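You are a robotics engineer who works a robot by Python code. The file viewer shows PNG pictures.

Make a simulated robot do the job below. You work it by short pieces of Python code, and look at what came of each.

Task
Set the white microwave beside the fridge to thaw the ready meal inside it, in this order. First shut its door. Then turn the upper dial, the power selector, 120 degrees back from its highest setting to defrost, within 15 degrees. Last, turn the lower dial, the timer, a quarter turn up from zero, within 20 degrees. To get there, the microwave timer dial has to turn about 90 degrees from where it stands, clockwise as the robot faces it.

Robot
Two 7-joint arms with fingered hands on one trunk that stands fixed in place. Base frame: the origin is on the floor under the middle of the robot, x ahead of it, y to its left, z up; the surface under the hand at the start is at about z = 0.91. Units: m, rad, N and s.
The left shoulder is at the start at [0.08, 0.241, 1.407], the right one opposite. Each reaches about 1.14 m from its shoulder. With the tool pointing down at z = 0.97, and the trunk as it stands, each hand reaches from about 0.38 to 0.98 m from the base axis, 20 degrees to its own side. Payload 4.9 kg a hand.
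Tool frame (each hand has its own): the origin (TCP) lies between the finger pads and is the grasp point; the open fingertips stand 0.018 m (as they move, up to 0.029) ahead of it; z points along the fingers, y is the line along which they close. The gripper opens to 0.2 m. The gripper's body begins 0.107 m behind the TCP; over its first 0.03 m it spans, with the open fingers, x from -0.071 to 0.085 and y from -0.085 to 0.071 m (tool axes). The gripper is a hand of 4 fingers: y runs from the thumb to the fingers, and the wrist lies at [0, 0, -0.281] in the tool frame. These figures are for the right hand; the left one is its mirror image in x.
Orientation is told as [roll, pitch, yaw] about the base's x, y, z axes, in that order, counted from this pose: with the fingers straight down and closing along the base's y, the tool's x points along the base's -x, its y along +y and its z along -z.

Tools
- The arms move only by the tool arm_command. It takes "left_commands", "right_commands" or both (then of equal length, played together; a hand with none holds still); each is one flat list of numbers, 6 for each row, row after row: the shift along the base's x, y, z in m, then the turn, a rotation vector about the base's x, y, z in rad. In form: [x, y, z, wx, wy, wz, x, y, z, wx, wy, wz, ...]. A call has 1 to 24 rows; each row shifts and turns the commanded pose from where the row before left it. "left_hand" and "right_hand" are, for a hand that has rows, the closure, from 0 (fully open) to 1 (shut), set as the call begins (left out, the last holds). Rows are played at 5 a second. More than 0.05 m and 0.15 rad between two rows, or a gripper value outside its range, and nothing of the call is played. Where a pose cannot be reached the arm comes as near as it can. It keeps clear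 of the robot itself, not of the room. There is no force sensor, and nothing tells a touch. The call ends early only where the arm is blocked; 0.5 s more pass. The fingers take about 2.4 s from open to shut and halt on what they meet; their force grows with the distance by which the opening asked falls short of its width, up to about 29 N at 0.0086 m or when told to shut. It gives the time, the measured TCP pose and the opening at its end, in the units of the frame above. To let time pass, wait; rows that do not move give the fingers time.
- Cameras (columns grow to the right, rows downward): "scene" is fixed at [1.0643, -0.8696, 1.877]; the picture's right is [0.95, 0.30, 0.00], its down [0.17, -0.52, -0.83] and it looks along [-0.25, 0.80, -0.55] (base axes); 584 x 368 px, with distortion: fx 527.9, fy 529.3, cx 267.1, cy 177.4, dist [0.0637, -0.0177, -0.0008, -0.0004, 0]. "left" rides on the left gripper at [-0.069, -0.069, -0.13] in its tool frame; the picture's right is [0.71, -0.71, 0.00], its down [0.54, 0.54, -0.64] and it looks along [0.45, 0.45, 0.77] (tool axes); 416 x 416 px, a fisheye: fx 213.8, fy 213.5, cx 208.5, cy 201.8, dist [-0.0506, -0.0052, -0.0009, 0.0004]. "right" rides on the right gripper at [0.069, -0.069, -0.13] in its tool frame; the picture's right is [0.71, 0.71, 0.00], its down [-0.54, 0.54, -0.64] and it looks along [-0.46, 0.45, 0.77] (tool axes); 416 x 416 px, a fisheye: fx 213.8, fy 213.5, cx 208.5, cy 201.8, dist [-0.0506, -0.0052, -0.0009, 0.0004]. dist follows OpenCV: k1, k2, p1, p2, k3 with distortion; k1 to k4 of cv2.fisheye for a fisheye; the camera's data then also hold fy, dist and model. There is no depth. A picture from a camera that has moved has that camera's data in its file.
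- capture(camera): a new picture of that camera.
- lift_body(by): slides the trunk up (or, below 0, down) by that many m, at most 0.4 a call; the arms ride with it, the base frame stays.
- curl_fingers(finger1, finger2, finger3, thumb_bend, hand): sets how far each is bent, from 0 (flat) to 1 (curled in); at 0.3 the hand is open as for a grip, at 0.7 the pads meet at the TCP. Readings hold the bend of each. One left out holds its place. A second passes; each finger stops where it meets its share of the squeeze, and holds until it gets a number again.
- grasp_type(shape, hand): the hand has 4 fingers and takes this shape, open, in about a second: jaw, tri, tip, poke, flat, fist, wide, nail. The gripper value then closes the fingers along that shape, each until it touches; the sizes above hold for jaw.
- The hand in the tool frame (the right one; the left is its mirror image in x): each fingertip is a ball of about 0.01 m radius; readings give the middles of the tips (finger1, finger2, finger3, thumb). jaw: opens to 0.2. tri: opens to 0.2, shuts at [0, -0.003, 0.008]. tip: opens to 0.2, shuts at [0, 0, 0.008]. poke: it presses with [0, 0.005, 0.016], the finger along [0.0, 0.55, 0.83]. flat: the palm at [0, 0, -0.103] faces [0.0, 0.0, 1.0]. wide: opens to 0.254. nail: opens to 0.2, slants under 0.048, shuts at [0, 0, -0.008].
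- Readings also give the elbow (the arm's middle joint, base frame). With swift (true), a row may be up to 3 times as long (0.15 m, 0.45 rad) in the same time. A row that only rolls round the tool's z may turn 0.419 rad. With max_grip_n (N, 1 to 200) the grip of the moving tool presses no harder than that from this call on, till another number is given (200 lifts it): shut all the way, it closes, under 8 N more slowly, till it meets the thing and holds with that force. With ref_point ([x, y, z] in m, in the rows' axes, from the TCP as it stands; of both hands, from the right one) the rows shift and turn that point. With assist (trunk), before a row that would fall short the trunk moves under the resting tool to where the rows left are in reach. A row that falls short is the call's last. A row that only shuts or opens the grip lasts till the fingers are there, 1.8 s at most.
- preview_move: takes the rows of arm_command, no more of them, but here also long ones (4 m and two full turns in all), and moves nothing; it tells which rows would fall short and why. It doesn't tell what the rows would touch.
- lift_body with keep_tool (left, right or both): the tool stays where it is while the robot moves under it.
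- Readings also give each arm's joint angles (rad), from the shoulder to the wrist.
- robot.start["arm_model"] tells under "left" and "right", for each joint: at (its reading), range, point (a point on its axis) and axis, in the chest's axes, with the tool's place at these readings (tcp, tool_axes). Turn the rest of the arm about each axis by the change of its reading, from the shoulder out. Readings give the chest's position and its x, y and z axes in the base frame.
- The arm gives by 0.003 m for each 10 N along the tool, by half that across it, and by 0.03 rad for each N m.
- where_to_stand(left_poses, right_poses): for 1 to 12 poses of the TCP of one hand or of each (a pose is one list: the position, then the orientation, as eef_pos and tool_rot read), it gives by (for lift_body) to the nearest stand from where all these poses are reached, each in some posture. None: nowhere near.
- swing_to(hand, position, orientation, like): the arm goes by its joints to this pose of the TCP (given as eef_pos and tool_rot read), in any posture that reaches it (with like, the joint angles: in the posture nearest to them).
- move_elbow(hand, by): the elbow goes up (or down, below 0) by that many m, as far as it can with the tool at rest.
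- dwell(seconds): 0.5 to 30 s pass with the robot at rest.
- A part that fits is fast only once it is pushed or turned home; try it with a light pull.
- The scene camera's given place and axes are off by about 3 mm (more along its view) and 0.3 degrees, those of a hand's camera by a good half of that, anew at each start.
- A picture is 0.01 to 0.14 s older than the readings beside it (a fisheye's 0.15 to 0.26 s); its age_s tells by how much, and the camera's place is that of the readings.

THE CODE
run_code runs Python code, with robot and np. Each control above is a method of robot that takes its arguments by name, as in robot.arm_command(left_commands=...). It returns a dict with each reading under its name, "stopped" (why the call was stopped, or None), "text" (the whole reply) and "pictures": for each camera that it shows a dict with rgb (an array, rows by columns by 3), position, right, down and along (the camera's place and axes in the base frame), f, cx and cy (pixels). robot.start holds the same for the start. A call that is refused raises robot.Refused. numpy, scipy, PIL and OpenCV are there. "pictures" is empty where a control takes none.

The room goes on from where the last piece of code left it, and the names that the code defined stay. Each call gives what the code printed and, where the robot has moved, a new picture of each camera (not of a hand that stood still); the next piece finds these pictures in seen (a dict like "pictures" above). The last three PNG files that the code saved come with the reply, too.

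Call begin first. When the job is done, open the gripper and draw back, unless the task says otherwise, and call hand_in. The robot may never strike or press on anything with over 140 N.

Request:
begin()

```text
The code runs in /workdir/runs/start0.
t: 0.0
left_eef_pos: [0.5725, 0.3653, 1.3283]
left_tool_rot: [0.001, 0.002, 0.0]
left_gripper_width: 0.1998
left_shape: jaw
left_bend: [0.3, 0.3, 0.3, 0.3]
left_fingertips: [[-0.1099, 0.0001, 0.0077], [0.0003, 0.1093, 0.0075], [0.1102, -0.0001, 0.0082], [0.0003, -0.1103, 0.0074]]
left_joint angles: [1.201, 1.744, -1.215, 1.984, -1.264, 1.817, -0.717]
left_elbow: [0.2744, 0.6352, 1.4994]
right_eef_pos: [0.759, -0.2889, 1.2988]
right_tool_rot: [0.0, -0.001, 0.0]
right_gripper_width: 0.1999
right_shape: jaw
right_bend: [0.3, 0.3, 0.3, 0.3]
right_fingertips: [[0.109, 0.0, 0.0078], [0.0006, 0.1092, 0.0071], [-0.1097, -0.0006, 0.0076], [-0.0002, -0.1106, 0.0077]]
right_joint angles: [-0.562, 1.532, 1.117, 1.459, -1.471, -2.014, -2.436]
right_elbow: [0.4784, -0.0343, 1.4098]
trunk travel left (down, up): [-0.425, 0.415]
chest position: [0.0067, 0.0033, 1.4073]
chest axes: [[1.0, 0.0, -0.0048], [0.0, 1.0, -0.0019], [0.0048, 0.0019, 1.0]]
at 0 s; pictures: scene, right, left
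```

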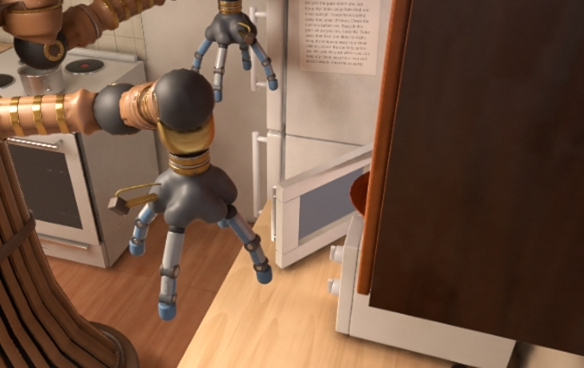

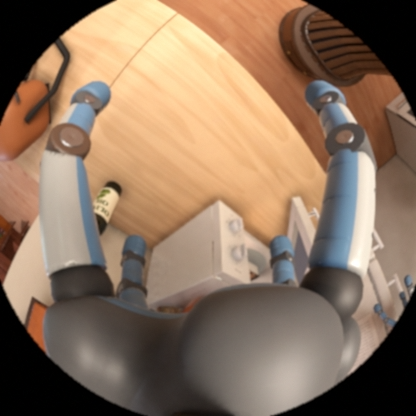

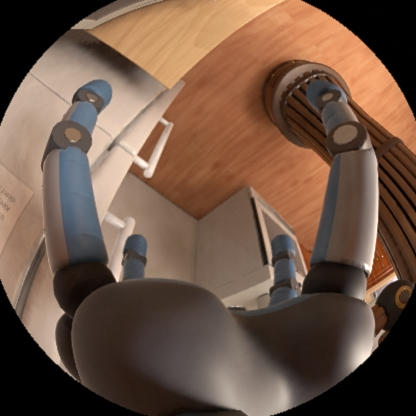

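```python
import cv2, numpy as np
from PIL import Image
from scipy.spatial.transform import Rotation as Rot
print(robot.start.keys())
for k,p in robot.start['pictures'].items():
    print(k, {a:(b if a!='rgb' else b.shape) for a,b in p.items()})
print(robot.start['arm_model'])
def big(p,name,s=3,box=None):
    im=p['rgb']
    if box is not None:
        im=im[box[1]:box[3],box[0]:box[2]]
    im=cv2.resize(im,None,fx=s,fy=s,interpolation=cv2.INTER_CUBIC)
    Image.fromarray(im).save(name)
P0=robot.start['pictures']
big(P0['scene'],'s.png',2.5)
big(P0['right'],'r.png',3)
big(P0['left'],'l.png',2)
```

```text
dict_keys(['stopped', 'text', 't', 'left_eef_pos', 'left_tool_rot', 'left_gripper_width', 'left_shape', 'left_bend', 'left_fingertips', 'left_joint angles', 'left_elbow', 'right_eef_pos', 'right_tool_rot', 'right_gripper_width', 'right_shape', 'right_bend', 'right_fingertips', 'right_joint angles', 'right_elbow', 'trunk travel left (down, up)', 'chest position', 'chest axes', 'pictures', 'arm_model'])
scene {'position': array([ 1.0643, -0.8696,  1.877 ]), 'right': array([0.9526, 0.3042, 0.    ]), 'down': array([ 0.1675, -0.5245, -0.8348]), 'along': array([-0.2539,  0.7952, -0.5506]), 'f': 527.9, 'cx': 267.1, 'cy': 177.4, 'fy': 529.3, 'dist': array([ 0.0637, -0.0177, -0.0008, -0.0004,  0.    ]), 'model': 'radial', 'age_s': 0.043, 'rgb': (368, 584, 3)}
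right {'position': array([ 0.6903, -0.3593,  1.4286]), 'right': array([-7.064e-01,  7.078e-01, -4.000e-04]), 'down': array([0.5421, 0.5415, 0.6426]), 'along': array([ 0.455 ,  0.4537, -0.7662]), 'f': 213.8, 'cx': 208.5, 'cy': 201.8, 'fy': 213.5, 'dist': array([-0.0506, -0.0052, -0.0009,  0.0004]), 'model': 'fisheye', 'age_s': 0.192, 'rgb': (416, 416, 3)}
left {'position': array([0.6435, 0.2951, 1.4574]), 'right': array([-0.7076, -0.7066,  0.0008]), 'down': array([-0.5414,  0.5429,  0.6419]), 'along': array([-0.454 ,  0.4537, -0.7667]), 'f': 213.8, 'cx': 208.5, 'cy': 201.8, 'fy': 213.5, 'dist': array([-0.0506, -0.0052, -0.0009,  0.0004]), 'model': 'fisheye', 'age_s': 0.219, 'rgb': (416, 416, 3)}
{'left': {'at': [1.20096, 1.74428, -1.21492, 1.98496, -1.26397, 1.81636, -0.71716], 'range': [[-1.8675, 1.8675], [-1.15192, 2.16421], [-2.56563, 2.56563], [0.03491, 2.56563], [-2.86234, 2.86234], [-2.00713, 2.00713], [-3.00197, 3.00197]], 'point': [[0.0726, 0.238, 0.1113], [0.0732, 0.2382, 0.001], [0.1208, 0.3614, 0.0246], [0.2672, 0.6324, 0.0941], [0.3788, 0.5639, 0.1391], [0.5573, 0.3586, 0.2082], [0.5579, 0.3588, 0.1382]], 'axis': [[-0.0048, -0.0019, 1.0], [0.9324, -0.3615, 0.0038], [-0.3552, -0.918, -0.1762], [0.3878, 0.0267, -0.9213], [-0.6356, 0.7316, -0.2463], [0.7535, 0.6574, 0.0084], [-0.0085, -0.003, 1.0]], 'slides': [False, False, False, False, False, False, False], 'tcp': [0.5596, 0.3594, -0.0725], 'tool_axes': [[-1.0, -0.0002, -0.0085], [-0.0002, 1.0, 0.003], [0.0085, 0.003, -1.0]]}, 'right': {'at': [-0.56182, 1.53327, 1.11771, 1.45927, -1.47131, -2.01411, -2.43631], 'range': [[-1.8675, 1.8675], [-1.15192, 2.16421], [-2.56563, 2.56563], [0.03491, 2.56563], [-2.86234, 2.86234], [-2.00713, 2.00713], [-3.00197, 3.00197]], 'point': [[0.0727, -0.2439, 0.1103], [0.0732, -0.2437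, 0.0], [0.1867, -0.1722, -0.0043], [0.4718, -0.0368, 0.0037], [0.5812, -0.1024, 0.0574], [0.7445, -0.2959, 0.1787], [0.7451, -0.2957, 0.1087]], 'axis': [[0.0048, 0.0019, -1.0], [0.5327, -0.8463, 0.0009], [0.8459, 0.5324, -0.0324], [0.2089, -0.3867, -0.8982], [0.5818, -0.6892, 0.432], [-0.7614, -0.6482, -0.0086], [0.0087, 0.003, -1.0]], 'slides': [False, False, False, False, False, False, False], 'tcp': [0.7469, -0.295, -0.102], 'tool_axes': [[-1.0, 0.0001, -0.0087], [0.0, 1.0, 0.003], [0.0087, 0.003, -1.0]]}}
at 0 s; pictures: s.png, r.png, l.png
```

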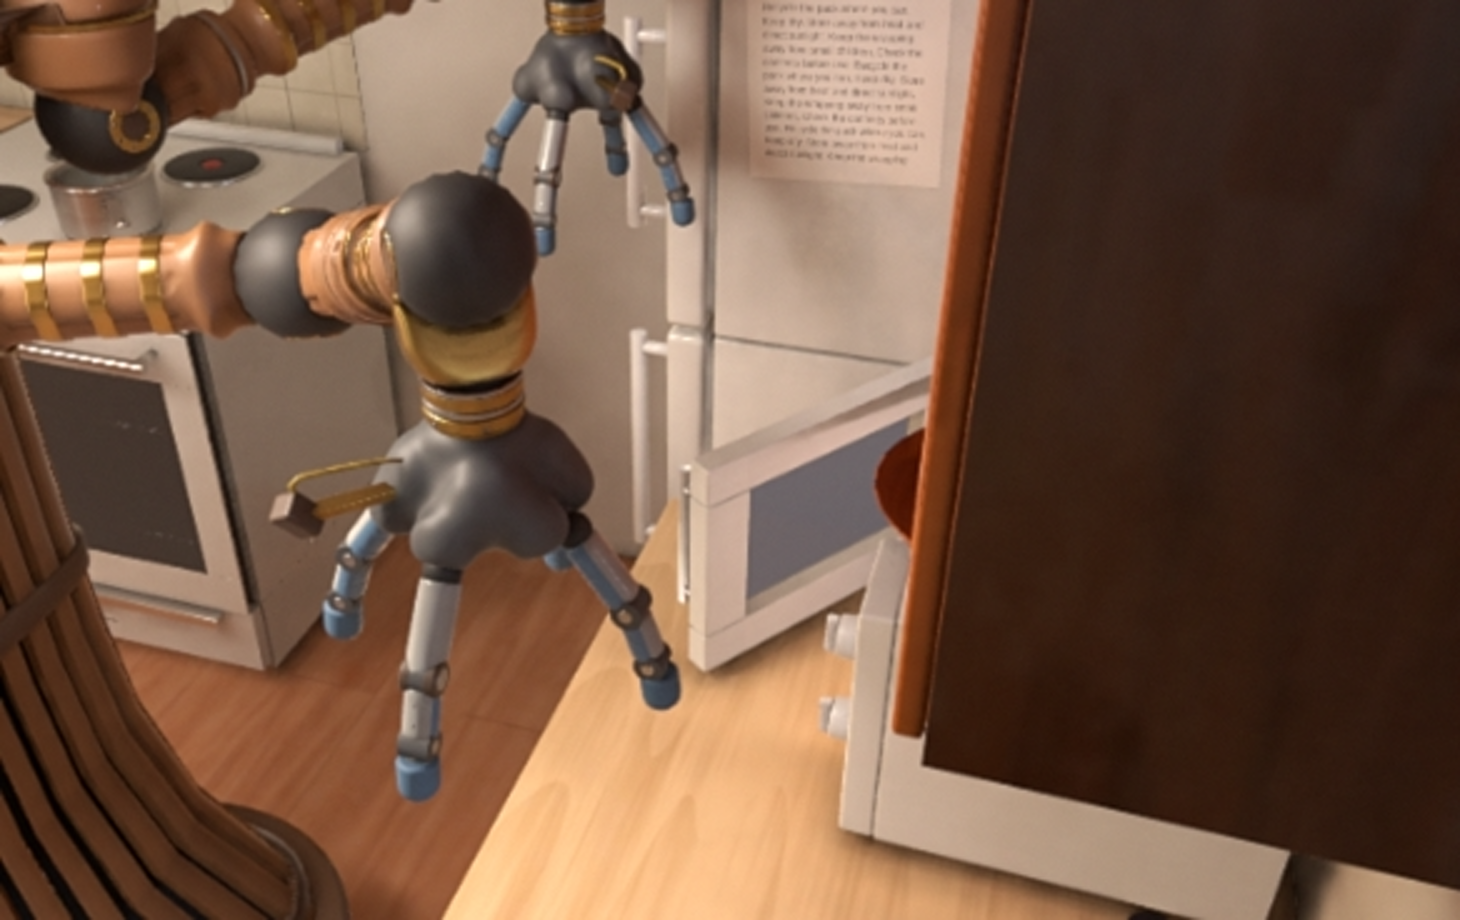

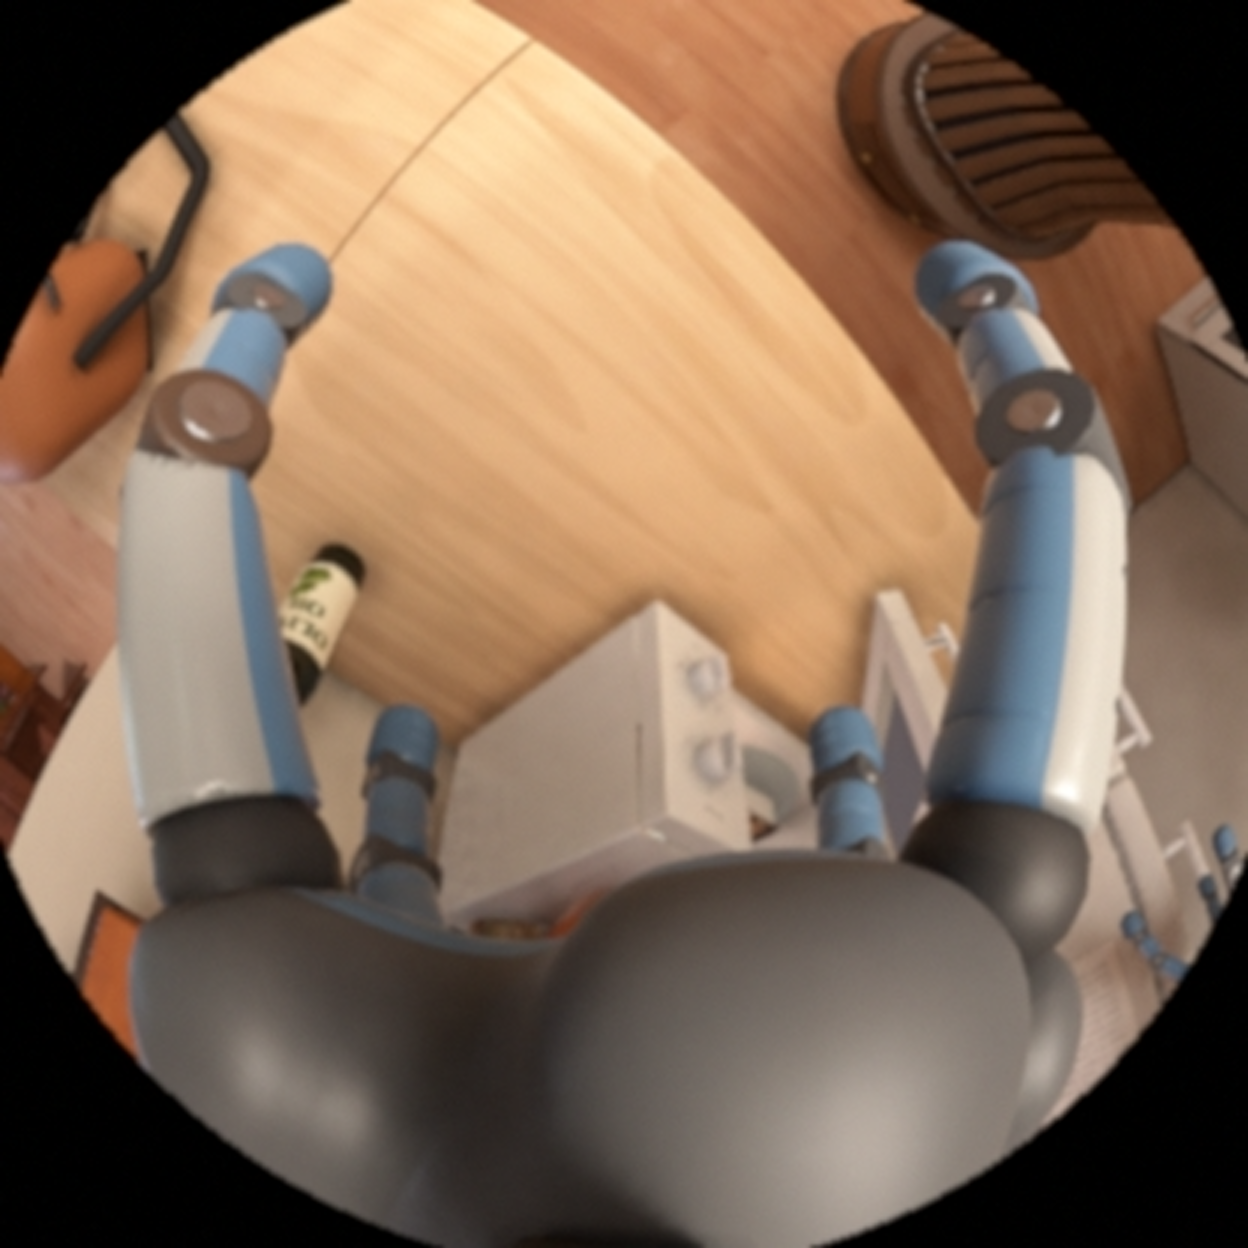

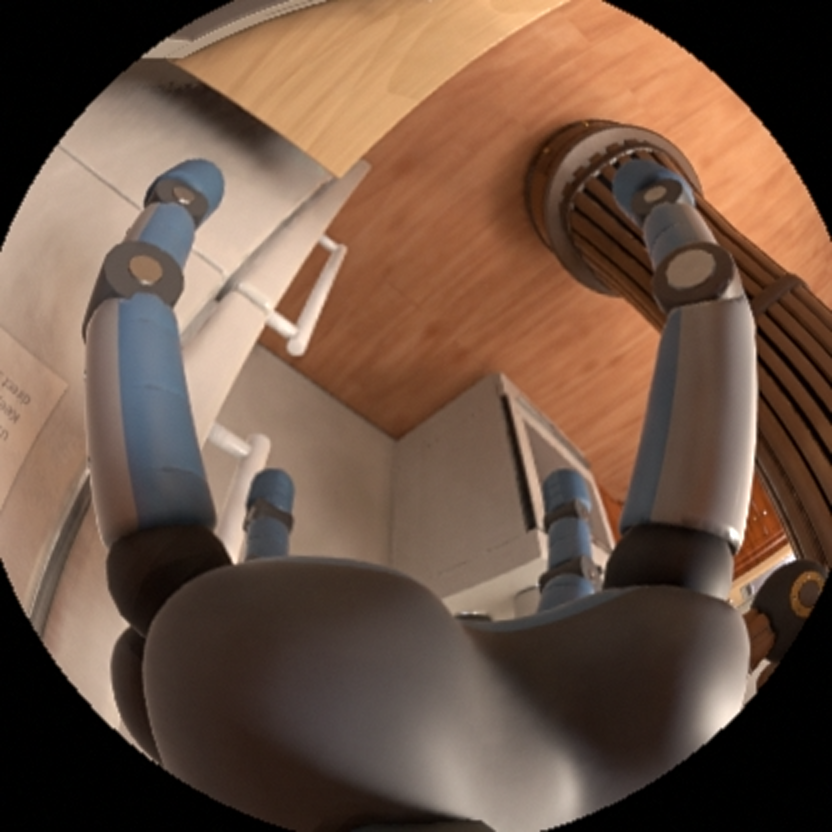

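```python
def Kmat(p): return np.array([[p['f'],0,p['cx']],[0,p.get('fy',p['f']),p['cy']],[0,0,1.]])
def Rc(p):
    M=np.array([p['right'],p['down'],p['along']],float).T
    U,S,Vt=np.linalg.svd(M); return U@Vt
def ray(p,u,v):
    if p['model']=='fisheye':
        x=(u-p['cx'])/p['f']; y=(v-p['cy'])/p['fy']; td=np.hypot(x,y); k=p['dist']; t=td
        for i in range(30):
            f=t*(1+k[0]*t**2+k[1]*t**4+k[2]*t**6+k[3]*t**8)-td
            df=1+3*k[0]*t**2+5*k[1]*t**4+7*k[2]*t**6+9*k[3]*t**8
            t-=f/df
        d=np.array([np.sin(t)*x/max(td,1e-9),np.sin(t)*y/max(td,1e-9),np.cos(t)])
    else:
        q=cv2.undistortPoints(np.array([[[u,v]]],float),Kmat(p),np.array(p['dist'],float))[0,0]
        d=np.array([q[0],q[1],1.]); d/=np.linalg.norm(d)
    return np.array(p['position'],float),Rc(p)@d
def proj(p,X):
    X=np.atleast_2d(np.array(X,float)); c=(X-p['position'])@Rc(p)
    if p['model']=='fisheye':
        r=np.hypot(c[:,0],c[:,1]); t=np.arctan2(r,c[:,2]); k=p['dist']
        td=t*(1+k[0]*t**2+k[1]*t**4+k[2]*t**6+k[3]*t**8)
        return np.stack([p['cx']+p['f']*td*c[:,0]/np.maximum(r,1e-9),p['cy']+p['fy']*td*c[:,1]/np.maximum(r,1e-9)],1)
    q,_=cv2.projectPoints(c,np.zeros(3),np.zeros(3),Kmat(p),np.array(p['dist'],float)); return q[:,0]
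def tri(*obs):
    A=np.zeros((3,3));b=np.zeros(3);rs=[]
    for p,u,v in obs:
        o,d=ray(p,u,v);M=np.eye(3)-np.outer(d,d);A+=M;b+=M@o;rs.append((o,M))
    X=np.linalg.solve(A,b)
    return X.round(4),[round(float(np.linalg.norm(M@(X-o))),4) for o,M in rs]
def onplane(p,u,v,ax,val):
    o,d=ray(p,u,v); return (o+d*(val-o[ax])/d[ax]).round(4)
def S(u,v,s): return ((u+.5)/s-.5,(v+.5)/s-.5)
sc,r0,l0=P0['scene'],P0['right'],P0['left']
print('mw bottom corner',tri((sc,*S(842,828,2.5)),(r0,*S(657,601,3))))
print('lower dial',tri((sc,*S(822,715,2.5)),(r0,*S(712,677,3))))
print('upper dial',tri((sc,*S(828,633,2.5)),(r0,*S(722,760,3))))
print('door bottom corner',tri((sc,*S(706,670,2.5)),(r0,*S(877,594,3))))
print('mw top corner',tri((sc,*S(862,615,2.5)),(r0,*S(668,815,3))))
for q in [(445,918),(560,700),(675,500)]: print('counter edge',onplane(sc,*S(*q,2.5),2,0.91))
for q in [(480,5),(760,220),(975,510)]: print('counter edge r',onplane(r0,*S(*q,3),2,0.91))
for q in [(336,177),(565,3),(175,62)]: print('counter edge l',onplane(l0,*S(*q,2),2,0.91))
for q in [(706,670),(690,660),(862,590)]: print('door bottom',onplane(sc,*S(*q,2.5),2,0.925))
```

```text
mw bottom corner (array([ 0.9661, -0.04  ,  0.9174]), [0.0005, 0.0005])
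lower dial (array([ 0.9347, -0.0066,  1.0217]), [0.0033, 0.0033])
upper dial (array([ 0.9336, -0.0085,  1.1193]), [0.0026, 0.0026])
door bottom corner (array([0.7889, 0.1237, 0.9155]), [0.0012, 0.0012])
mw top corner (array([ 0.9647, -0.0422,  1.1736]), [0.0014, 0.0014])
counter edge [ 0.6598 -0.2325  0.91  ]
counter edge [0.657  0.0397 0.91  ]
counter edge [0.6645 0.4092 0.91  ]
counter edge r [ 0.6496 -0.5596  0.91  ]
counter edge r [ 0.6426 -0.2587  0.91  ]
counter edge r [0.6439 0.1142 0.91  ]
counter edge l [0.6581 0.426  0.91  ]
counter edge l [0.6523 0.0242 0.91  ]
counter edge l [0.9764 0.4237 0.91  ]
door bottom [0.7917 0.1122 0.925 ]
door bottom [0.7715 0.1216 0.925 ]
door bottom [0.9219 0.2894 0.925 ]
at 0 s; pictures: none, as the robot has not moved
```

```python
R0=np.diag([-1.,1,-1])
def Rt(rpy): return Rot.from_euler('xyz',rpy).as_matrix()@R0
def rpy_of(R): return Rot.from_matrix(R@R0).as_euler('xyz')
def Rx(a): return Rot.from_euler('x',a,degrees=True).as_matrix()
def Ry(a): return Rot.from_euler('y',a,degrees=True).as_matrix()
def Rz(a): return Rot.from_euler('z',a,degrees=True).as_matrix()
def Rf(phi,hand='right',pitch=0,yaw=0):
    # tool z along +x, camera phi deg clockwise from the top (as the robot sees it); pitch>0 points down
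    off=135 if hand=='right' else -135
    # left: camera at tool(-x,-y): top right when unrolled
    off=135 if hand=='right' else 45
    return Rz(yaw)@Ry(pitch)@Rx(phi-off)@Ry(-90)@R0
st=dict(robot.start)
def upd(r):
    for k,v in r.items():
        if k not in('pictures',): st[k]=v
    return r
def pose(h): return np.array(st[h+'_eef_pos'],float),Rt(st[h+'_tool_rot'])
def rows_to(p0,Ra,p1,Rb,ds=0.04,da=0.13,nmin=1):
    dp=np.array(p1,float)-p0; w=Rot.from_matrix(Rb@Ra.T).as_rotvec()
    n=int(max(nmin,np.ceil(np.linalg.norm(dp)/ds),np.ceil(np.linalg.norm(w)/da)))
    return [list(dp/n)+list(w/n) for i in range(n)]
def show(h):
    print(h,'pos',np.round(st[h+'_eef_pos'],4),'rot',st[h+'_tool_rot'],'w',st[h+'_gripper_width'],'q',st[h+'_joint angles'],'elbow',st[h+'_elbow'],'t',st['t'],'stopped',st['stopped'])
def play(h,rows,**kw):
    for i in range(0,len(rows),24):
        r=upd(robot.arm_command(**{h+'_commands':[float(x) for row in rows[i:i+24] for x in row]},**kw))
        if r['stopped']: print('STOPPED',r['stopped']); break
    return r
def goto(h,p,R=None,ds=0.04,da=0.13,**kw):
    p0,Ra=pose(h)
    r=play(h,rows_to(p0,Ra,p,Ra if R is None else R,ds,da),**kw); show(h); return r
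def prev(h,*poses):
    p0,Ra=pose(h); rows=[]
    for p,R in poses:
        rows+=rows_to(p0,Ra,p,R,9,9); p0,Ra=np.array(p,float),R
    r=robot.preview_move(**{h+'_commands':[float(x) for row in rows for x in row]}); print(r['text']); return r
AM=robot.start['arm_model']
def fk(h,q,chest=None):
    m=AM[h]; T=np.eye(4); pts=[]
    for i in range(7):
        a=np.array(m['axis'][i]);a/=np.linalg.norm(a);p=np.array(m['point'][i])
        pts.append(T[:3,:3]@p+T[:3,3])
        R=Rot.from_rotvec(a*(q[i]-m['at'][i])).as_matrix(); Ti=np.eye(4);Ti[:3,:3]=R;Ti[:3,3]=p-R@p; T=T@Ti
    C=np.array(st['chest axes']).T; c=np.array(st['chest position'] if chest is None else chest)
    return C@(T[:3,:3]@np.array(m['tcp'])+T[:3,3])+c, C@T[:3,:3]@np.array(m['tool_axes']).T, np.array(pts)@C.T+c
print(fk('right',st['right_joint angles']))
from scipy.optimize import least_squares
def ik(h,p,R,q0,chest=None,wreg=0.01):
    lo,hi=np.array(AM[h]['range']).T
    q0=np.clip(q0,lo+1e-3,hi-1e-3)
    def f(q):
        a,b,_=fk(h,q,chest); return np.r_[(a-p)*3,Rot.from_matrix(b@R.T).as_rotvec(),wreg*(q-q0)]
    s=least_squares(f,q0,bounds=(lo,hi)); return s.x,np.linalg.norm(s.fun[:6])
for phi in (0,45,90,135):
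    print(phi); prev('right',([0.66,-0.2,1.25],Rf(phi)))
    q=np.array(st['right_joint angles']);p0,Ra=pose('right')
    for row in rows_to(p0,Ra,[0.66,-0.2,1.25],Rf(phi)):
        p0=p0+row[:3];Ra=Rot.from_rotvec(row[3:]).as_matrix()@Ra
        q,e=ik('right',p0,Ra,q)
    print(q.round(2),e,fk('right',q)[2][3])
```

```text
(array([ 0.75317905, -0.29180072,  1.30185774]), array([[-1.00004363e+00, -2.58193628e-04,  3.38250229e-03],
       [-1.93870836e-04,  1.00000626e+00, -1.32777966e-04],
       [-3.38276861e-03, -1.33679373e-04, -1.00004994e+00]]), array([[ 0.07992944, -0.24039043,  1.51771445],
       [ 0.0799    , -0.24040001,  1.40741167],
       [ 0.19336104, -0.16889117,  1.40226069],
       [ 0.4784757 , -0.03340902,  1.40826331],
       [ 0.58820562, -0.09878666,  1.46156206],
       [ 0.75227168, -0.29182134,  1.58257171],
       [ 0.75249947, -0.29184064,  1.5125683 ]]))
0
every row is in reach
right fingertips at the last pose, as now bent (base frame): [[0.667, -0.279, 1.328], [0.667, -0.279, 1.173], [0.667, -0.125, 1.173], [0.667, -0.125, 1.328]]
[ 1.38  0.68 -1.85  2.53 -0.47 -1.13 -2.99] 5.691095316913199e-05 [ 0.17100141 -0.49885513  1.05160494]
45
every row is in reach
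right fingertips at the last pose, as now bent (base frame): [[0.667, -0.311, 1.25], [0.667, -0.202, 1.141], [0.667, -0.093, 1.25], [0.667, -0.202, 1.36]]
[-1.12 -0.13  0.94  2.53 -0.24 -0.91 -2.88] 4.9991384661906036e-05 [ 0.09469821 -0.28669924  0.96092695]
90
every row is in reach
right fingertips at the last pose, as now bent (base frame): [[0.667, -0.279, 1.173], [0.667, -0.125, 1.173], [0.667, -0.125, 1.328], [0.667, -0.28, 1.328]]
[-1.75  0.48  1.84  2.53  0.15 -0.88 -2.91] 0.00014246835582263227 [ 0.0848762  -0.0399284   1.00556256]
135
every row is in reach
right fingertips at the last pose, as now bent (base frame): [[0.667, -0.202, 1.141], [0.667, -0.093, 1.25], [0.667, -0.202, 1.359], [0.667, -0.312, 1.25]]
[-1.54  0.92  1.88  2.53  0.39 -1.01 -2.71] 9.372859531858583e-05 [0.12832611 0.10599052 1.12570351]
at 0 s; pictures: scene
```

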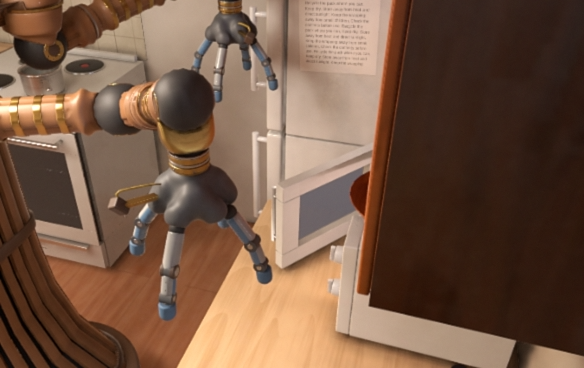

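```python
rng=np.random.default_rng(0)
np.set_printoptions(suppress=True,linewidth=160)
for h in ('right','left'):
    lo,hi=np.array(AM[h]['range']).T
    out=[]
    for i in range(30):
        q,e=ik(h,np.array([0.94,-0.007,1.07]),Rf(0,h),rng.uniform(lo,hi),wreg=0.002)
        if e<2e-3: out.append(np.r_[q,fk(h,q)[2][3]].round(2))
    out=np.array(out); print(h); print(out[np.argsort(out[:,8])])
```

```text
right
[[ 0.4   1.02 -1.7   1.41 -0.63 -1.11 -2.14  0.45 -0.35  1.17]
 [ 0.4   0.85 -1.48  1.41  2.39  0.99  0.83  0.41 -0.33  1.11]
 [ 0.38  0.75 -1.34  1.41 -0.82 -0.91 -2.4   0.38 -0.32  1.09]
 [ 0.12  0.49 -0.76  1.41  2.17  0.66  0.46  0.32 -0.24  1.03]
 [-0.08  0.43 -0.43  1.41  2.13  0.56  0.35  0.3  -0.21  1.02]
 [-0.05  0.44 -0.48  1.41 -1.01 -0.58 -2.78  0.3  -0.21  1.02]
 [-0.33  0.4  -0.07  1.41 -1.04 -0.47 -2.91  0.28 -0.17  1.01]
 [-0.51  0.41  0.18  1.41 -1.04 -0.4  -3.    0.27 -0.14  1.01]
 [-0.84  0.47  0.68  1.41 -0.96 -0.26  3.    0.25 -0.08  1.02]
 [-0.98  0.54  0.91  1.41 -0.79 -0.18  2.71  0.25 -0.05  1.04]
 [-1.01  0.57  0.98  1.41 -0.67 -0.16  2.55  0.25 -0.04  1.04]
 [-1.04  0.59  1.05  1.41 -0.51 -0.14  2.35  0.25 -0.03  1.05]
 [-1.04  0.59  1.04  1.41 -0.54 -0.14  2.39  0.25 -0.03  1.05]
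 [-1.07  0.63  1.12  1.41  2.86  0.12 -1.07  0.24 -0.01  1.06]
 [-1.11  0.67  1.21  1.41  0.1  -0.12  1.64  0.24  0.    1.07]
 [-1.12  0.69  1.25  1.41 -2.86  0.12 -1.72  0.24  0.01  1.07]
 [-1.12  0.69  1.25  1.41 -2.86  0.12 -1.72  0.24  0.01  1.07]
 [-1.13  0.71  1.28  1.41  0.4  -0.13  1.28  0.25  0.01  1.08]
 [-1.15  0.79  1.39  1.41 -2.38  0.18 -2.31  0.25  0.04  1.1 ]
 [-0.91  1.52  2.35  1.41  0.84 -0.89 -0.35  0.38  0.09  1.36]
 [-1.14  1.1   1.79  1.41 -2.1   0.46 -3.    0.28  0.1   1.2 ]
 [-1.04  1.35  2.09  1.41 -2.18  0.7   3.    0.33  0.11  1.29]]
left
[[-1.13  1.19  1.88  1.38  1.07 -0.52 -0.01  0.29 -0.11  1.23]
 [-0.79  1.62  2.57  1.38  0.76 -1.   -0.53  0.41 -0.06  1.4 ]
 [-0.79  1.62  2.57  1.38  0.76 -1.   -0.53  0.41 -0.06  1.4 ]
 [-1.17  0.83  1.43  1.38  0.9  -0.18  0.63  0.25 -0.05  1.11]
 [-1.12  0.7   1.23  1.38  0.13 -0.1   1.57  0.24 -0.01  1.07]
 [-1.08  0.64  1.12  1.38  2.68  0.11 -0.89  0.24  0.01  1.06]
 [-1.07  0.62  1.08  1.38  2.56  0.12 -0.75  0.25  0.02  1.06]
 [-1.02  0.58  0.98  1.38  2.32  0.16 -0.44  0.25  0.03  1.05]
 [-0.91  0.51  0.77  1.39 -1.01 -0.23  3.    0.25  0.07  1.03]
 [-0.91  0.51  0.77  1.39 -1.01 -0.23  3.    0.25  0.07  1.03]
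 [-0.91  0.51  0.77  1.39 -1.01 -0.23  3.    0.25  0.07  1.03]
 [-0.91  0.51  0.77  1.39 -1.01 -0.23  3.    0.25  0.07  1.03]
 [-0.45  0.42  0.07  1.38  2.06  0.44  0.22  0.28  0.15  1.02]
 [-0.26  0.42 -0.21  1.38  2.08  0.52  0.31  0.29  0.18  1.02]
 [-0.12  0.44 -0.41  1.39 -1.04 -0.58 -2.77  0.3   0.2   1.02]
 [ 0.01  0.48 -0.62  1.38  2.13  0.64  0.44  0.31  0.22  1.03]
 [ 0.23  0.59 -1.01  1.39 -0.93 -0.78 -2.55  0.35  0.27  1.05]
 [ 0.22  1.39 -2.15  1.39  2.86  1.31  1.41  0.51  0.3   1.3 ]
 [ 0.37  0.96 -1.61  1.39 -0.67 -1.08 -2.2   0.44  0.33  1.15]
 [ 0.32  1.18 -1.88  1.39  2.65  1.21  1.16  0.48  0.33  1.23]
 [ 0.37  0.9  -1.53  1.38  2.42  1.04  0.88  0.42  0.33  1.13]
 [ 0.36  0.87 -1.5   1.39 -0.74 -1.02 -2.28  0.42  0.33  1.12]
 [ 0.34  1.13 -1.82  1.39  2.61  1.19  1.11  0.47  0.34  1.21]]
at 0 s; pictures: none, as the robot has not moved
```

```python
q0=np.array(st['right_joint angles'])
for like in ([0.8,1.0,-1.6,2.2,-0.6,-1.3,-2.2],[0.8,1.0,-1.6,2.2,2.5,1.3,0.9]):
    q1,e=ik('right',np.array([0.70,-0.28,1.25]),Rf(0),np.array(like))
    print(q1.round(2),e)
    for s in np.linspace(0,1,9):
        a,b,pts=fk('right',q0+(q1-q0)*s); print(a.round(2),b[:,2].round(2),pts[3].round(2),pts[5].round(2))
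# cabinet corner rays
for q in [(895,735),(922,737),(925,765),(1459,888),(980,0)]:
    o,d=ray(sc,*S(*q,2.5)); print(q,[(o+d*(z-o[2])/d[2]).round(3) for z in (1.4,1.45,1.5,1.55)])
print([onplane(r0,*S(100,895,3),0,x) for x in (0.95,1.0,1.05)])
```

```text
[ 1.32  1.3  -1.93  2.44 -0.45 -1.17 -2.34] 0.00010304965952627338
[ 0.75 -0.29  1.3 ] [ 0. -0. -1.] [ 0.48 -0.03  1.41] [ 0.75 -0.29  1.58]
[ 0.74 -0.48  1.47] [ 0.3  -0.39 -0.87] [ 0.51 -0.12  1.41] [ 0.66 -0.37  1.71]
[ 0.67 -0.57  1.65] [ 0.39 -0.76 -0.52] [ 0.53 -0.21  1.4 ] [ 0.56 -0.36  1.79]
[ 0.61 -0.55  1.8 ] [ 0.34 -0.94 -0.04] [ 0.52 -0.3   1.39] [ 0.51 -0.29  1.81]
[ 0.6  -0.46  1.87] [ 0.32 -0.85  0.41] [ 0.5  -0.39  1.38] [ 0.51 -0.22  1.76]
[ 0.64 -0.35  1.84] [ 0.42 -0.59  0.69] [ 0.46 -0.47  1.36] [ 0.53 -0.19  1.65]
[ 0.72 -0.28  1.71] [ 0.65 -0.3   0.7 ] [ 0.4  -0.55  1.33] [ 0.53 -0.2   1.51]
[ 0.75 -0.27  1.49] [ 0.9  -0.1   0.43] [ 0.32 -0.61  1.3 ] [ 0.5  -0.24  1.37]
[ 0.7  -0.28  1.25] [ 1. -0.  0.] [ 0.22 -0.64  1.28] [ 0.42 -0.28  1.25]
[ 1.33  1.29 -1.92  2.44  2.69  1.16  0.79] 0.000106328077967834
[ 0.75 -0.29  1.3 ] [ 0. -0. -1.] [ 0.48 -0.03  1.41] [ 0.75 -0.29  1.58]
[ 0.85 -0.47  1.54] [ 0.7  -0.37 -0.61] [ 0.51 -0.12  1.41] [ 0.66 -0.37  1.71]
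[ 0.81 -0.48  1.85] [ 0.87 -0.45  0.21] [ 0.53 -0.21  1.4 ] [ 0.57 -0.36  1.79]
[ 0.7  -0.3   2.02] [ 0.64 -0.01  0.76] [ 0.52 -0.3   1.39] [ 0.52 -0.29  1.81]
[ 0.6  -0.08  1.98] [0.32 0.52 0.79] [ 0.5  -0.39  1.37] [ 0.51 -0.23  1.75]
[0.55 0.01 1.84] [0.09 0.72 0.69] [ 0.46 -0.47  1.35] [ 0.53 -0.19  1.65]
[ 0.59 -0.02  1.72] [0.19 0.65 0.73] [ 0.4  -0.55  1.33] [ 0.53 -0.2   1.51]
[ 0.69 -0.13  1.54] [0.67 0.4  0.62] [ 0.32 -0.61  1.3 ] [ 0.5  -0.24  1.37]
[ 0.7  -0.28  1.25] [ 1. -0.  0.] [ 0.22 -0.64  1.27] [ 0.42 -0.28  1.25]
(895, 735) [array([ 1.029, -0.393,  1.4  ]), array([ 1.033, -0.443,  1.45 ]), array([ 1.036, -0.493,  1.5  ]), array([ 1.04 , -0.543,  1.55 ])]
(922, 737) [array([ 1.042, -0.39 ,  1.4  ]), array([ 1.044, -0.441,  1.45 ]), array([ 1.046, -0.491,  1.5  ]), array([ 1.049, -0.541,  1.55 ])]
(925, 765) [array([ 1.046, -0.408,  1.4  ]), array([ 1.048, -0.456,  1.45 ]), array([ 1.05 , -0.505,  1.5  ]), array([ 1.052, -0.553,  1.55 ])]
(1459, 888) [array([ 1.272, -0.406,  1.4  ]), array([ 1.25 , -0.455,  1.45 ]), array([ 1.228, -0.503,  1.5  ]), array([ 1.206, -0.552,  1.55 ])]
(980, 0) [array([0.913, 0.946, 1.4  ]), array([0.928, 0.756, 1.45 ]), array([0.944, 0.566, 1.5  ]), array([0.96 , 0.375, 1.55 ])]
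[array([ 0.95  , -0.3732,  1.3863]), array([ 1.    , -0.3758,  1.3781]), array([ 1.05  , -0.3785,  1.3699])]
at 0 s; pictures: none, as the robot has not moved
```

```python
goto('right',[0.63,-0.35,1.30])
q1,e=ik('right',np.array([0.68,-0.33,1.27]),Rf(20),np.array([0.9,1.0,-1.6,2.3,-0.6,-1.3,-2.0]));print(q1,e)
try:
    r=upd(robot.swing_to(hand='right',position=[0.68,-0.33,1.27],orientation=list(map(float,rpy_of(Rf(20)))),like=list(map(float,q1))))
    print(r['text'])
except robot.Refused as ex: print('refused',ex)
```

```text
right pos [ 0.6279 -0.3544  1.3023] rot [-0.002, -0.001, 0.0] w 0.1999 q [-0.703, 1.799, 1.356, 1.862, -1.852, -1.703, -2.773] elbow [0.4379, 0.0083, 1.5158] t 2.0 stopped None
[ 1.4855077   1.30832177 -1.89094072  2.48168561 -0.39896595 -1.03513038 -2.02920529] 0.00013143742531149868
refused it found no way there; nothing moved
at 2 s; pictures: scene, right
```

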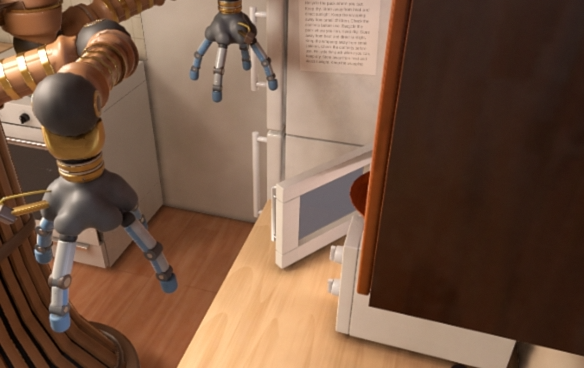

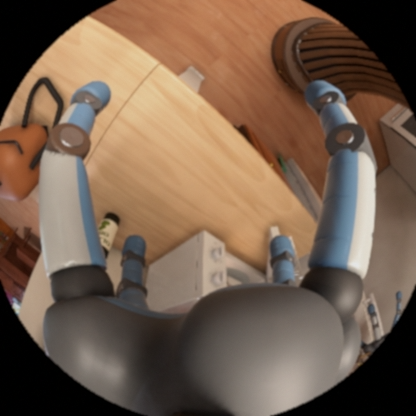

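```python
def ik_e(h,p,R,q0,elb,chest=None,free_roll=False,q7=None):
    lo,hi=np.array(AM[h]['range']).T
    q0=np.clip(q0,lo+1e-3,hi-1e-3)
    def f(q):
        a,b,pts=fk(h,q,chest)
        er=Rot.from_matrix(b@R.T).as_rotvec() if not free_roll else np.r_[np.cross(b[:,2],R[:,2]),0.1*(q[6]-q7)]
        return np.r_[(a-p)*3,er,0.05*(pts[3]-elb),0.002*(q-q0)]
    s=least_squares(f,q0,bounds=(lo+0.0,hi-0.0)); return s.x,np.linalg.norm(s.fun[:6])
q=np.array(st['right_joint angles'])
W=[([0.74,-0.38,1.25],55,[0.42,-0.0,1.25],-2.4),([0.80,-0.38,1.24],35,[0.35,-0.2,1.05],-2.2),([0.80,-0.36,1.24],20,[0.35,-0.45,1.05],-2.0),([0.78,-0.33,1.25],5,[0.3,-0.6,1.15],-2.0)]
Q=[]
for p,pit,elb,q7 in W:
    qn,e=ik_e('right',np.array(p),Rf(0,pitch=pit),q,np.array(elb),free_roll=True,q7=q7)
    print('wp',qn.round(2),round(e,4))
    for s in (0.25,0.5,0.75,1):
        a,b,pts=fk('right',q+(qn-q)*s); print('   ',a.round(2),b[:,2].round(2),pts[3].round(2),pts[5].round(2),'cam',(a+b@[0.069,-0.069,-0.13]).round(2))
    q=qn;Q.append(qn)
```

```text
wp [-0.58  1.24  1.14  2.04 -0.82 -1.87 -2.4 ] 0.0001
    [ 0.66 -0.37  1.28] [ 0.16  0.   -0.99] [0.45 0.   1.46] [ 0.61 -0.37  1.56] cam [ 0.56 -0.43  1.4 ]
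    [ 0.69 -0.37  1.26] [ 0.31 -0.01 -0.95] [ 0.46 -0.01  1.4 ] [ 0.6  -0.37  1.53] cam [ 0.57 -0.43  1.36]
    [ 0.72 -0.38  1.25] [ 0.45 -0.01 -0.89] [ 0.46 -0.02  1.34] [ 0.59 -0.38  1.5 ] cam [ 0.58 -0.43  1.33]
    [ 0.74 -0.38  1.25] [ 0.57 -0.   -0.82] [ 0.46 -0.04  1.28] [ 0.58 -0.38  1.48] cam [ 0.6  -0.43  1.31]
wp [-0.19  0.66  0.57  2.08  0.02 -1.75 -2.2 ] 0.0
    [ 0.76 -0.42  1.27] [ 0.68 -0.1  -0.73] [ 0.46 -0.08  1.22] [ 0.57 -0.39  1.48] cam [ 0.61 -0.46  1.32]
    [ 0.78 -0.43  1.28] [ 0.75 -0.13 -0.64] [ 0.44 -0.13  1.17] [ 0.57 -0.39  1.47] cam [ 0.63 -0.47  1.32]
    [ 0.8  -0.41  1.27] [ 0.8  -0.09 -0.59] [ 0.42 -0.17  1.12] [ 0.57 -0.39  1.44] cam [ 0.65 -0.47  1.3 ]
    [ 0.8  -0.38  1.24] [ 0.82 -0.   -0.57] [ 0.38 -0.21  1.08] [ 0.57 -0.38  1.4 ] cam [ 0.66 -0.46  1.27]
wp [ 0.9   0.52 -0.78  2.17  0.31 -1.27 -2.  ] 0.0001
    [ 0.81 -0.4   1.3 ] [ 0.89 -0.09 -0.45] [ 0.37 -0.28  1.07] [ 0.56 -0.38  1.42] cam [ 0.67 -0.48  1.32]
    [ 0.82 -0.4   1.31] [ 0.93 -0.11 -0.36] [ 0.35 -0.34  1.06] [ 0.56 -0.37  1.42] cam [ 0.67 -0.48  1.34]
    [ 0.81 -0.39  1.29] [ 0.94 -0.07 -0.33] [ 0.31 -0.39  1.05] [ 0.55 -0.37  1.39] cam [ 0.68 -0.47  1.32]
    [ 0.8  -0.36  1.24] [ 0.94 -0.   -0.34] [ 0.26 -0.42  1.04] [ 0.54 -0.36  1.34] cam [ 0.67 -0.46  1.27]
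wp [ 1.35  1.   -1.61  2.24 -0.11 -0.91 -2.  ] 0.0001
    [ 0.81 -0.35  1.28] [ 0.97 -0.05 -0.24] [ 0.26 -0.47  1.06] [ 0.54 -0.34  1.35] cam [ 0.68 -0.44  1.32]
    [ 0.81 -0.34  1.3 ] [ 0.99 -0.06 -0.15] [ 0.25 -0.51  1.09] [ 0.53 -0.32  1.34] cam [ 0.68 -0.43  1.34]
    [ 0.8  -0.33  1.29] [ 0.99 -0.04 -0.09] [ 0.23 -0.56  1.13] [ 0.52 -0.32  1.31] cam [ 0.67 -0.41  1.35]
    [ 0.78 -0.33  1.25] [ 1.   -0.   -0.09] [ 0.2  -0.6   1.16] [ 0.5  -0.33  1.27] cam [ 0.66 -0.4   1.33]
at 2 s; pictures: none, as the robot has not moved
```

```python
for qn in Q:
    a,b,_=fk('right',qn)
    b=Rot.from_matrix(b).as_matrix()
    try:
        r=upd(robot.swing_to(hand='right',position=list(map(float,a)),orientation=list(map(float,rpy_of(b))),like=list(map(float,qn))))
        show('right')
        if r['stopped']: break
    except robot.Refused as ex: print('refused',ex); break
print(st['chest position'])
```

```text
right pos [ 0.7397 -0.3794  1.2503] rot [0.172, -0.587, -0.305] w 0.1999 q [-0.592, 1.271, 1.166, 2.049, -0.841, -1.861, -2.44] elbow [0.4574, -0.0326, 1.292] t 5.4 stopped None
right pos [ 0.8012 -0.3802  1.2403] rot [-0.276, -0.93, 0.339] w 0.1999 q [-0.648, 1.183, 1.302, 2.087, -0.417, -1.625, -2.873] elbow [0.4355, -0.0188, 1.2475] t 6.8 stopped None
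refused it found no way there; nothing moved
[0.0065, 0.0019, 1.4052]
at 7 s; pictures: scene, right
```

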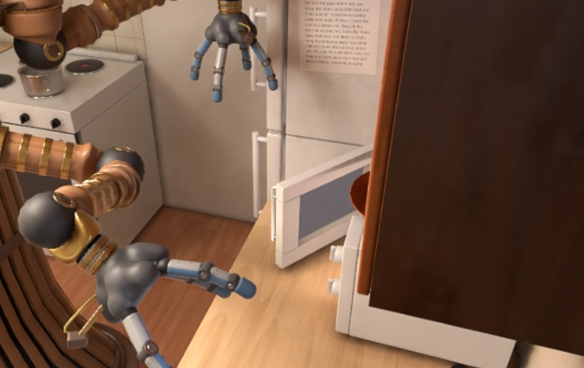

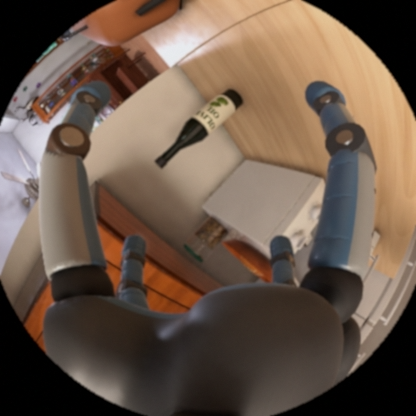

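```python
r=upd(robot.move_elbow(hand='right',by=-0.25)); print(r['text'])
```

```text
t: 9.5
left_eef_pos: [0.5713, 0.3635, 1.3281]
left_tool_rot: [0.0, 0.002, 0.0]
left_gripper_width: 0.1998
left_shape: jaw
left_bend: [0.3, 0.3, 0.3, 0.3]
left_fingertips: [[-0.1099, 0.0001, 0.0077], [0.0003, 0.1093, 0.0075], [0.1102, -0.0001, 0.0082], [0.0003, -0.1103, 0.0074]]
left_joint angles: [1.201, 1.742, -1.216, 1.981, -1.264, 1.817, -0.721]
left_elbow: [0.2759, 0.6352, 1.4992]
right_eef_pos: [0.8007, -0.3805, 1.2402]
right_tool_rot: [-0.276, -0.93, 0.339]
right_gripper_width: 0.1999
right_shape: jaw
right_bend: [0.3, 0.3, 0.3, 0.3]
right_fingertips: [[0.109, 0.0, 0.0078], [0.0006, 0.1092, 0.0071], [-0.1097, -0.0006, 0.0076], [-0.0002, -0.1106, 0.0077]]
right_joint angles: [0.016, 0.604, 0.319, 2.089, 0.124, -1.749, -2.058]
right_elbow: [0.3662, -0.261, 1.0619]
right hand out of reach, approached as far as the arm can: row 1
trunk travel left (down, up): [-0.425, 0.415]
chest position: [0.0053, 0.0019, 1.4064]
chest axes: [[1.0, 0.0001, -0.0042], [-0.0001, 1.0, -0.0007], [0.0042, 0.0007, 1.0]]
at 9 s; pictures: scene
```

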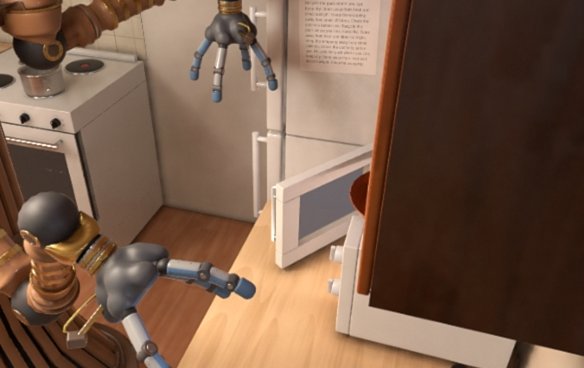

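```python
tgt=([0.76,-0.22,1.2],Rf(20,pitch=5))
prev('right',tgt)
goto('right',*tgt)
```

```text
every row is in reach
right fingertips at the last pose, as now bent (base frame): [[0.772, -0.318, 1.245], [0.759, -0.266, 1.101], [0.763, -0.121, 1.153], [0.776, -0.173, 1.298]]
right pos [ 0.7607 -0.218   1.199 ] rot [-1.472, 0.437, 1.613] w 0.1999 q [1.236, 0.391, -1.484, 2.276, -0.236, -0.929, -3.021] elbow [0.1737, -0.3901, 0.9944] t 13.8 stopped None
at 14 s; pictures: scene, right
```

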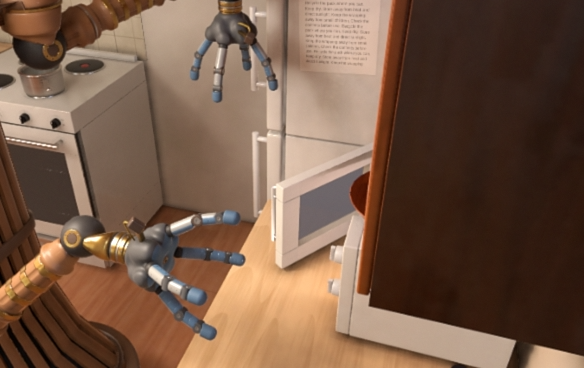

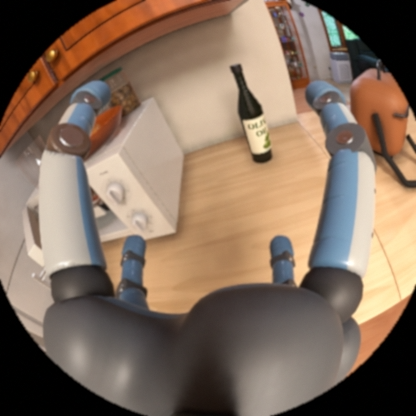

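```python
r=upd(robot.move_elbow(hand='right',by=0.17)); show('right')
goto('right',[0.80,-0.12,1.13],Rf(20,pitch=0,yaw=15))
p=robot.capture(camera='right')['pictures']['right']; V1=p
big(p,'r.png',3)
```

```text
right pos [ 0.7605 -0.2214  1.1979] rot [-1.474, 0.435, 1.612] w 0.1999 q [1.169, 1.037, -1.801, 2.278, -0.372, -1.145, -2.248] elbow [0.2655, -0.5773, 1.172] t 16.1 stopped None
right pos [ 0.8004 -0.1179  1.1305] rot [-1.567, 0.439, 1.832] w 0.1999 q [1.061, 0.949, -1.857, 2.032, -0.623, -0.785, -2.086] elbow [0.2896, -0.534, 1.136] t 17.4 stopped None
at 17 s; pictures: scene, right, r.png
```

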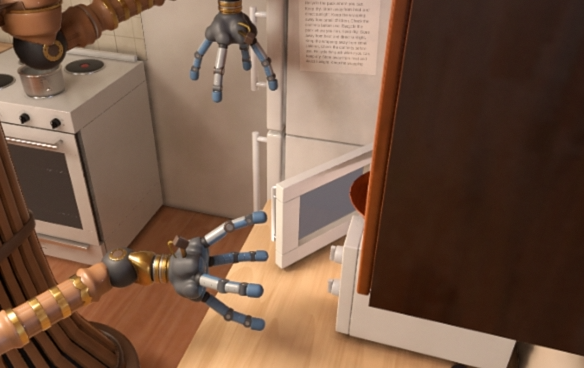

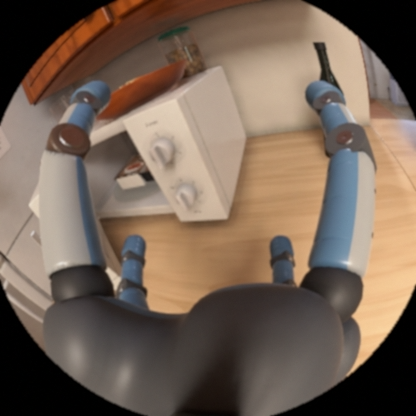

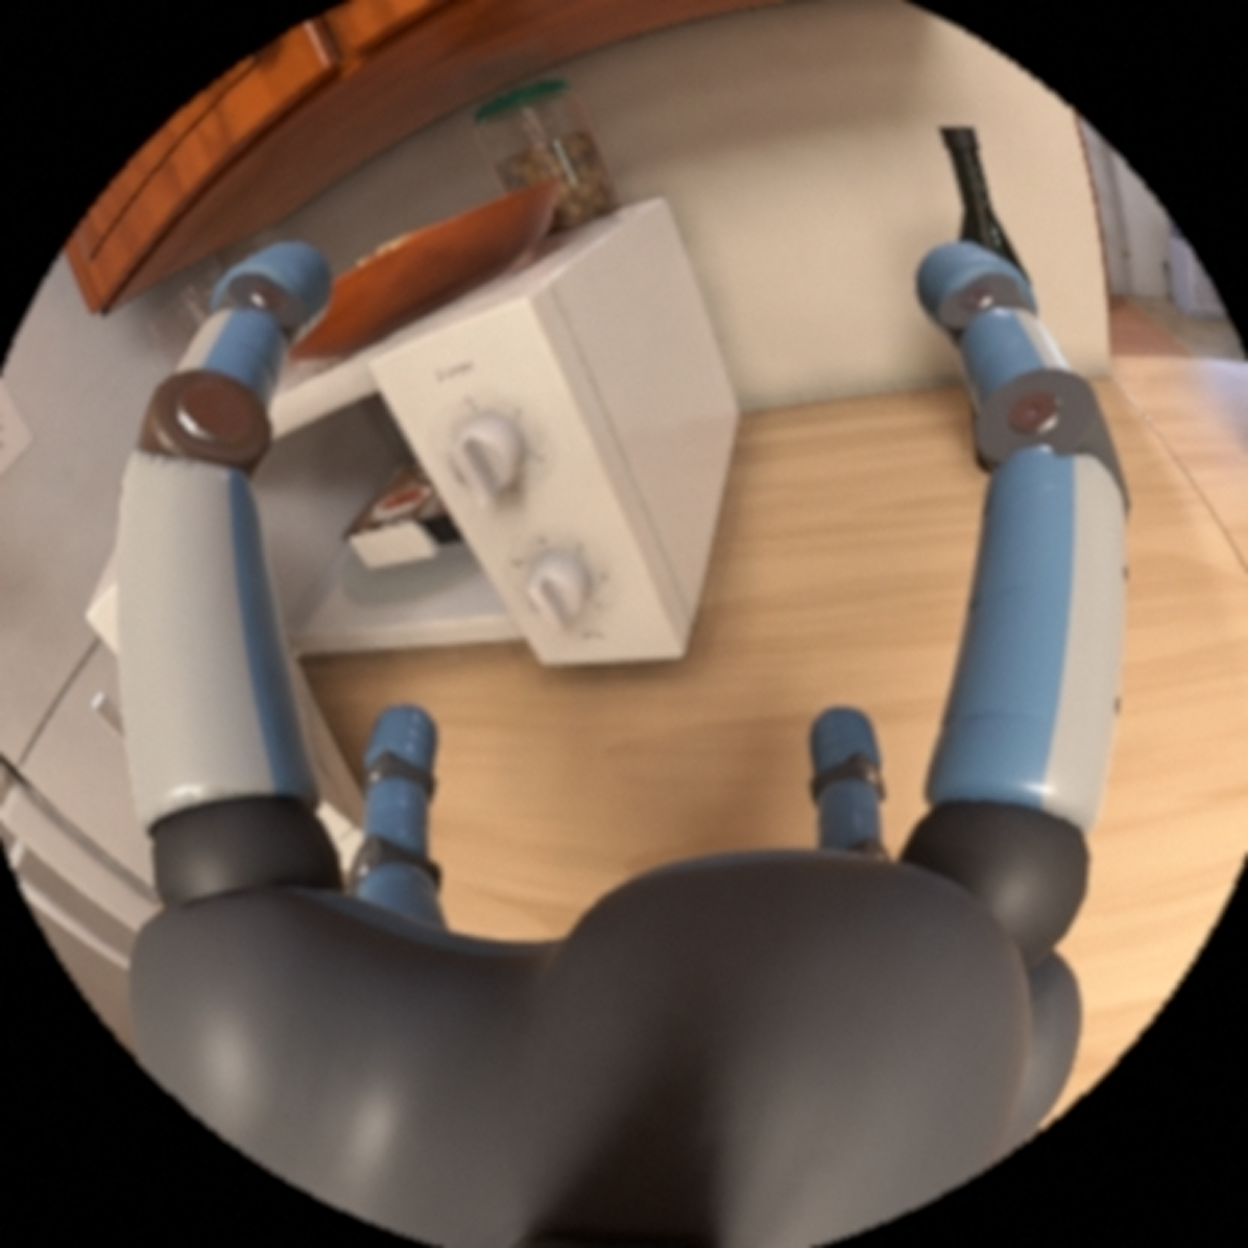

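```python
print('panel br',tri((sc,*S(842,828,2.5)),(r0,*S(657,601,3)),(V1,*S(683,656,3))))
print('panel tr',tri((sc,*S(862,615,2.5)),(V1,*S(528,297,3))))
print('panel bl',tri((r0,*S(726,657,3)),(V1,*S(543,663,3))), onplane(V1,*S(543,663,3),0,0.965))
print('panel tl',onplane(V1,*S(368,360,3),0,0.965),onplane(sc,*S(881,543,2.5),0,0.965))
print('cavity bl',onplane(V1,*S(298,657,3),2,0.92))
print('fridge upper handle bottom',tri((sc,*S(632,222,2.5)),(l0,*S(258,440,2))))
print('fridge lower handle top',tri((sc,*S(637,332,2.5)),(l0,*S(296,350,2))))
for q in [(708,468),(692,462),(930,357),(930,372)]: print('door top',onplane(sc,*S(*q,2.5),2,1.174))
s=seen['scene']; big(s,'s.png',6,(240,130,390,345))
```

```text
panel br (array([ 0.9662, -0.0407,  0.9191]), [0.001, 0.0007, 0.0011])
panel tr (array([ 0.9646, -0.0432,  1.1753]), [0.002, 0.002])
panel bl (array([0.9633, 0.0687, 0.9246]), [0.0005, 0.0005]) [0.965  0.0698 0.9224]
panel tl [0.965  0.0684 1.1782] [0.965  0.0356 1.1879]
cavity bl [0.9894 0.4075 0.92  ]
fridge upper handle bottom (array([0.5588, 0.5774, 1.199 ]), [0.0043, 0.0043])
fridge lower handle top (array([0.5571, 0.5853, 1.0386]), [0.001, 0.001])
door top [0.7879 0.1184 1.174 ]
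door top [0.7706 0.1235 1.174 ]
door top [0.9556 0.3922 1.174 ]
door top [0.9603 0.3604 1.174 ]
at 17 s; pictures: s.png
```

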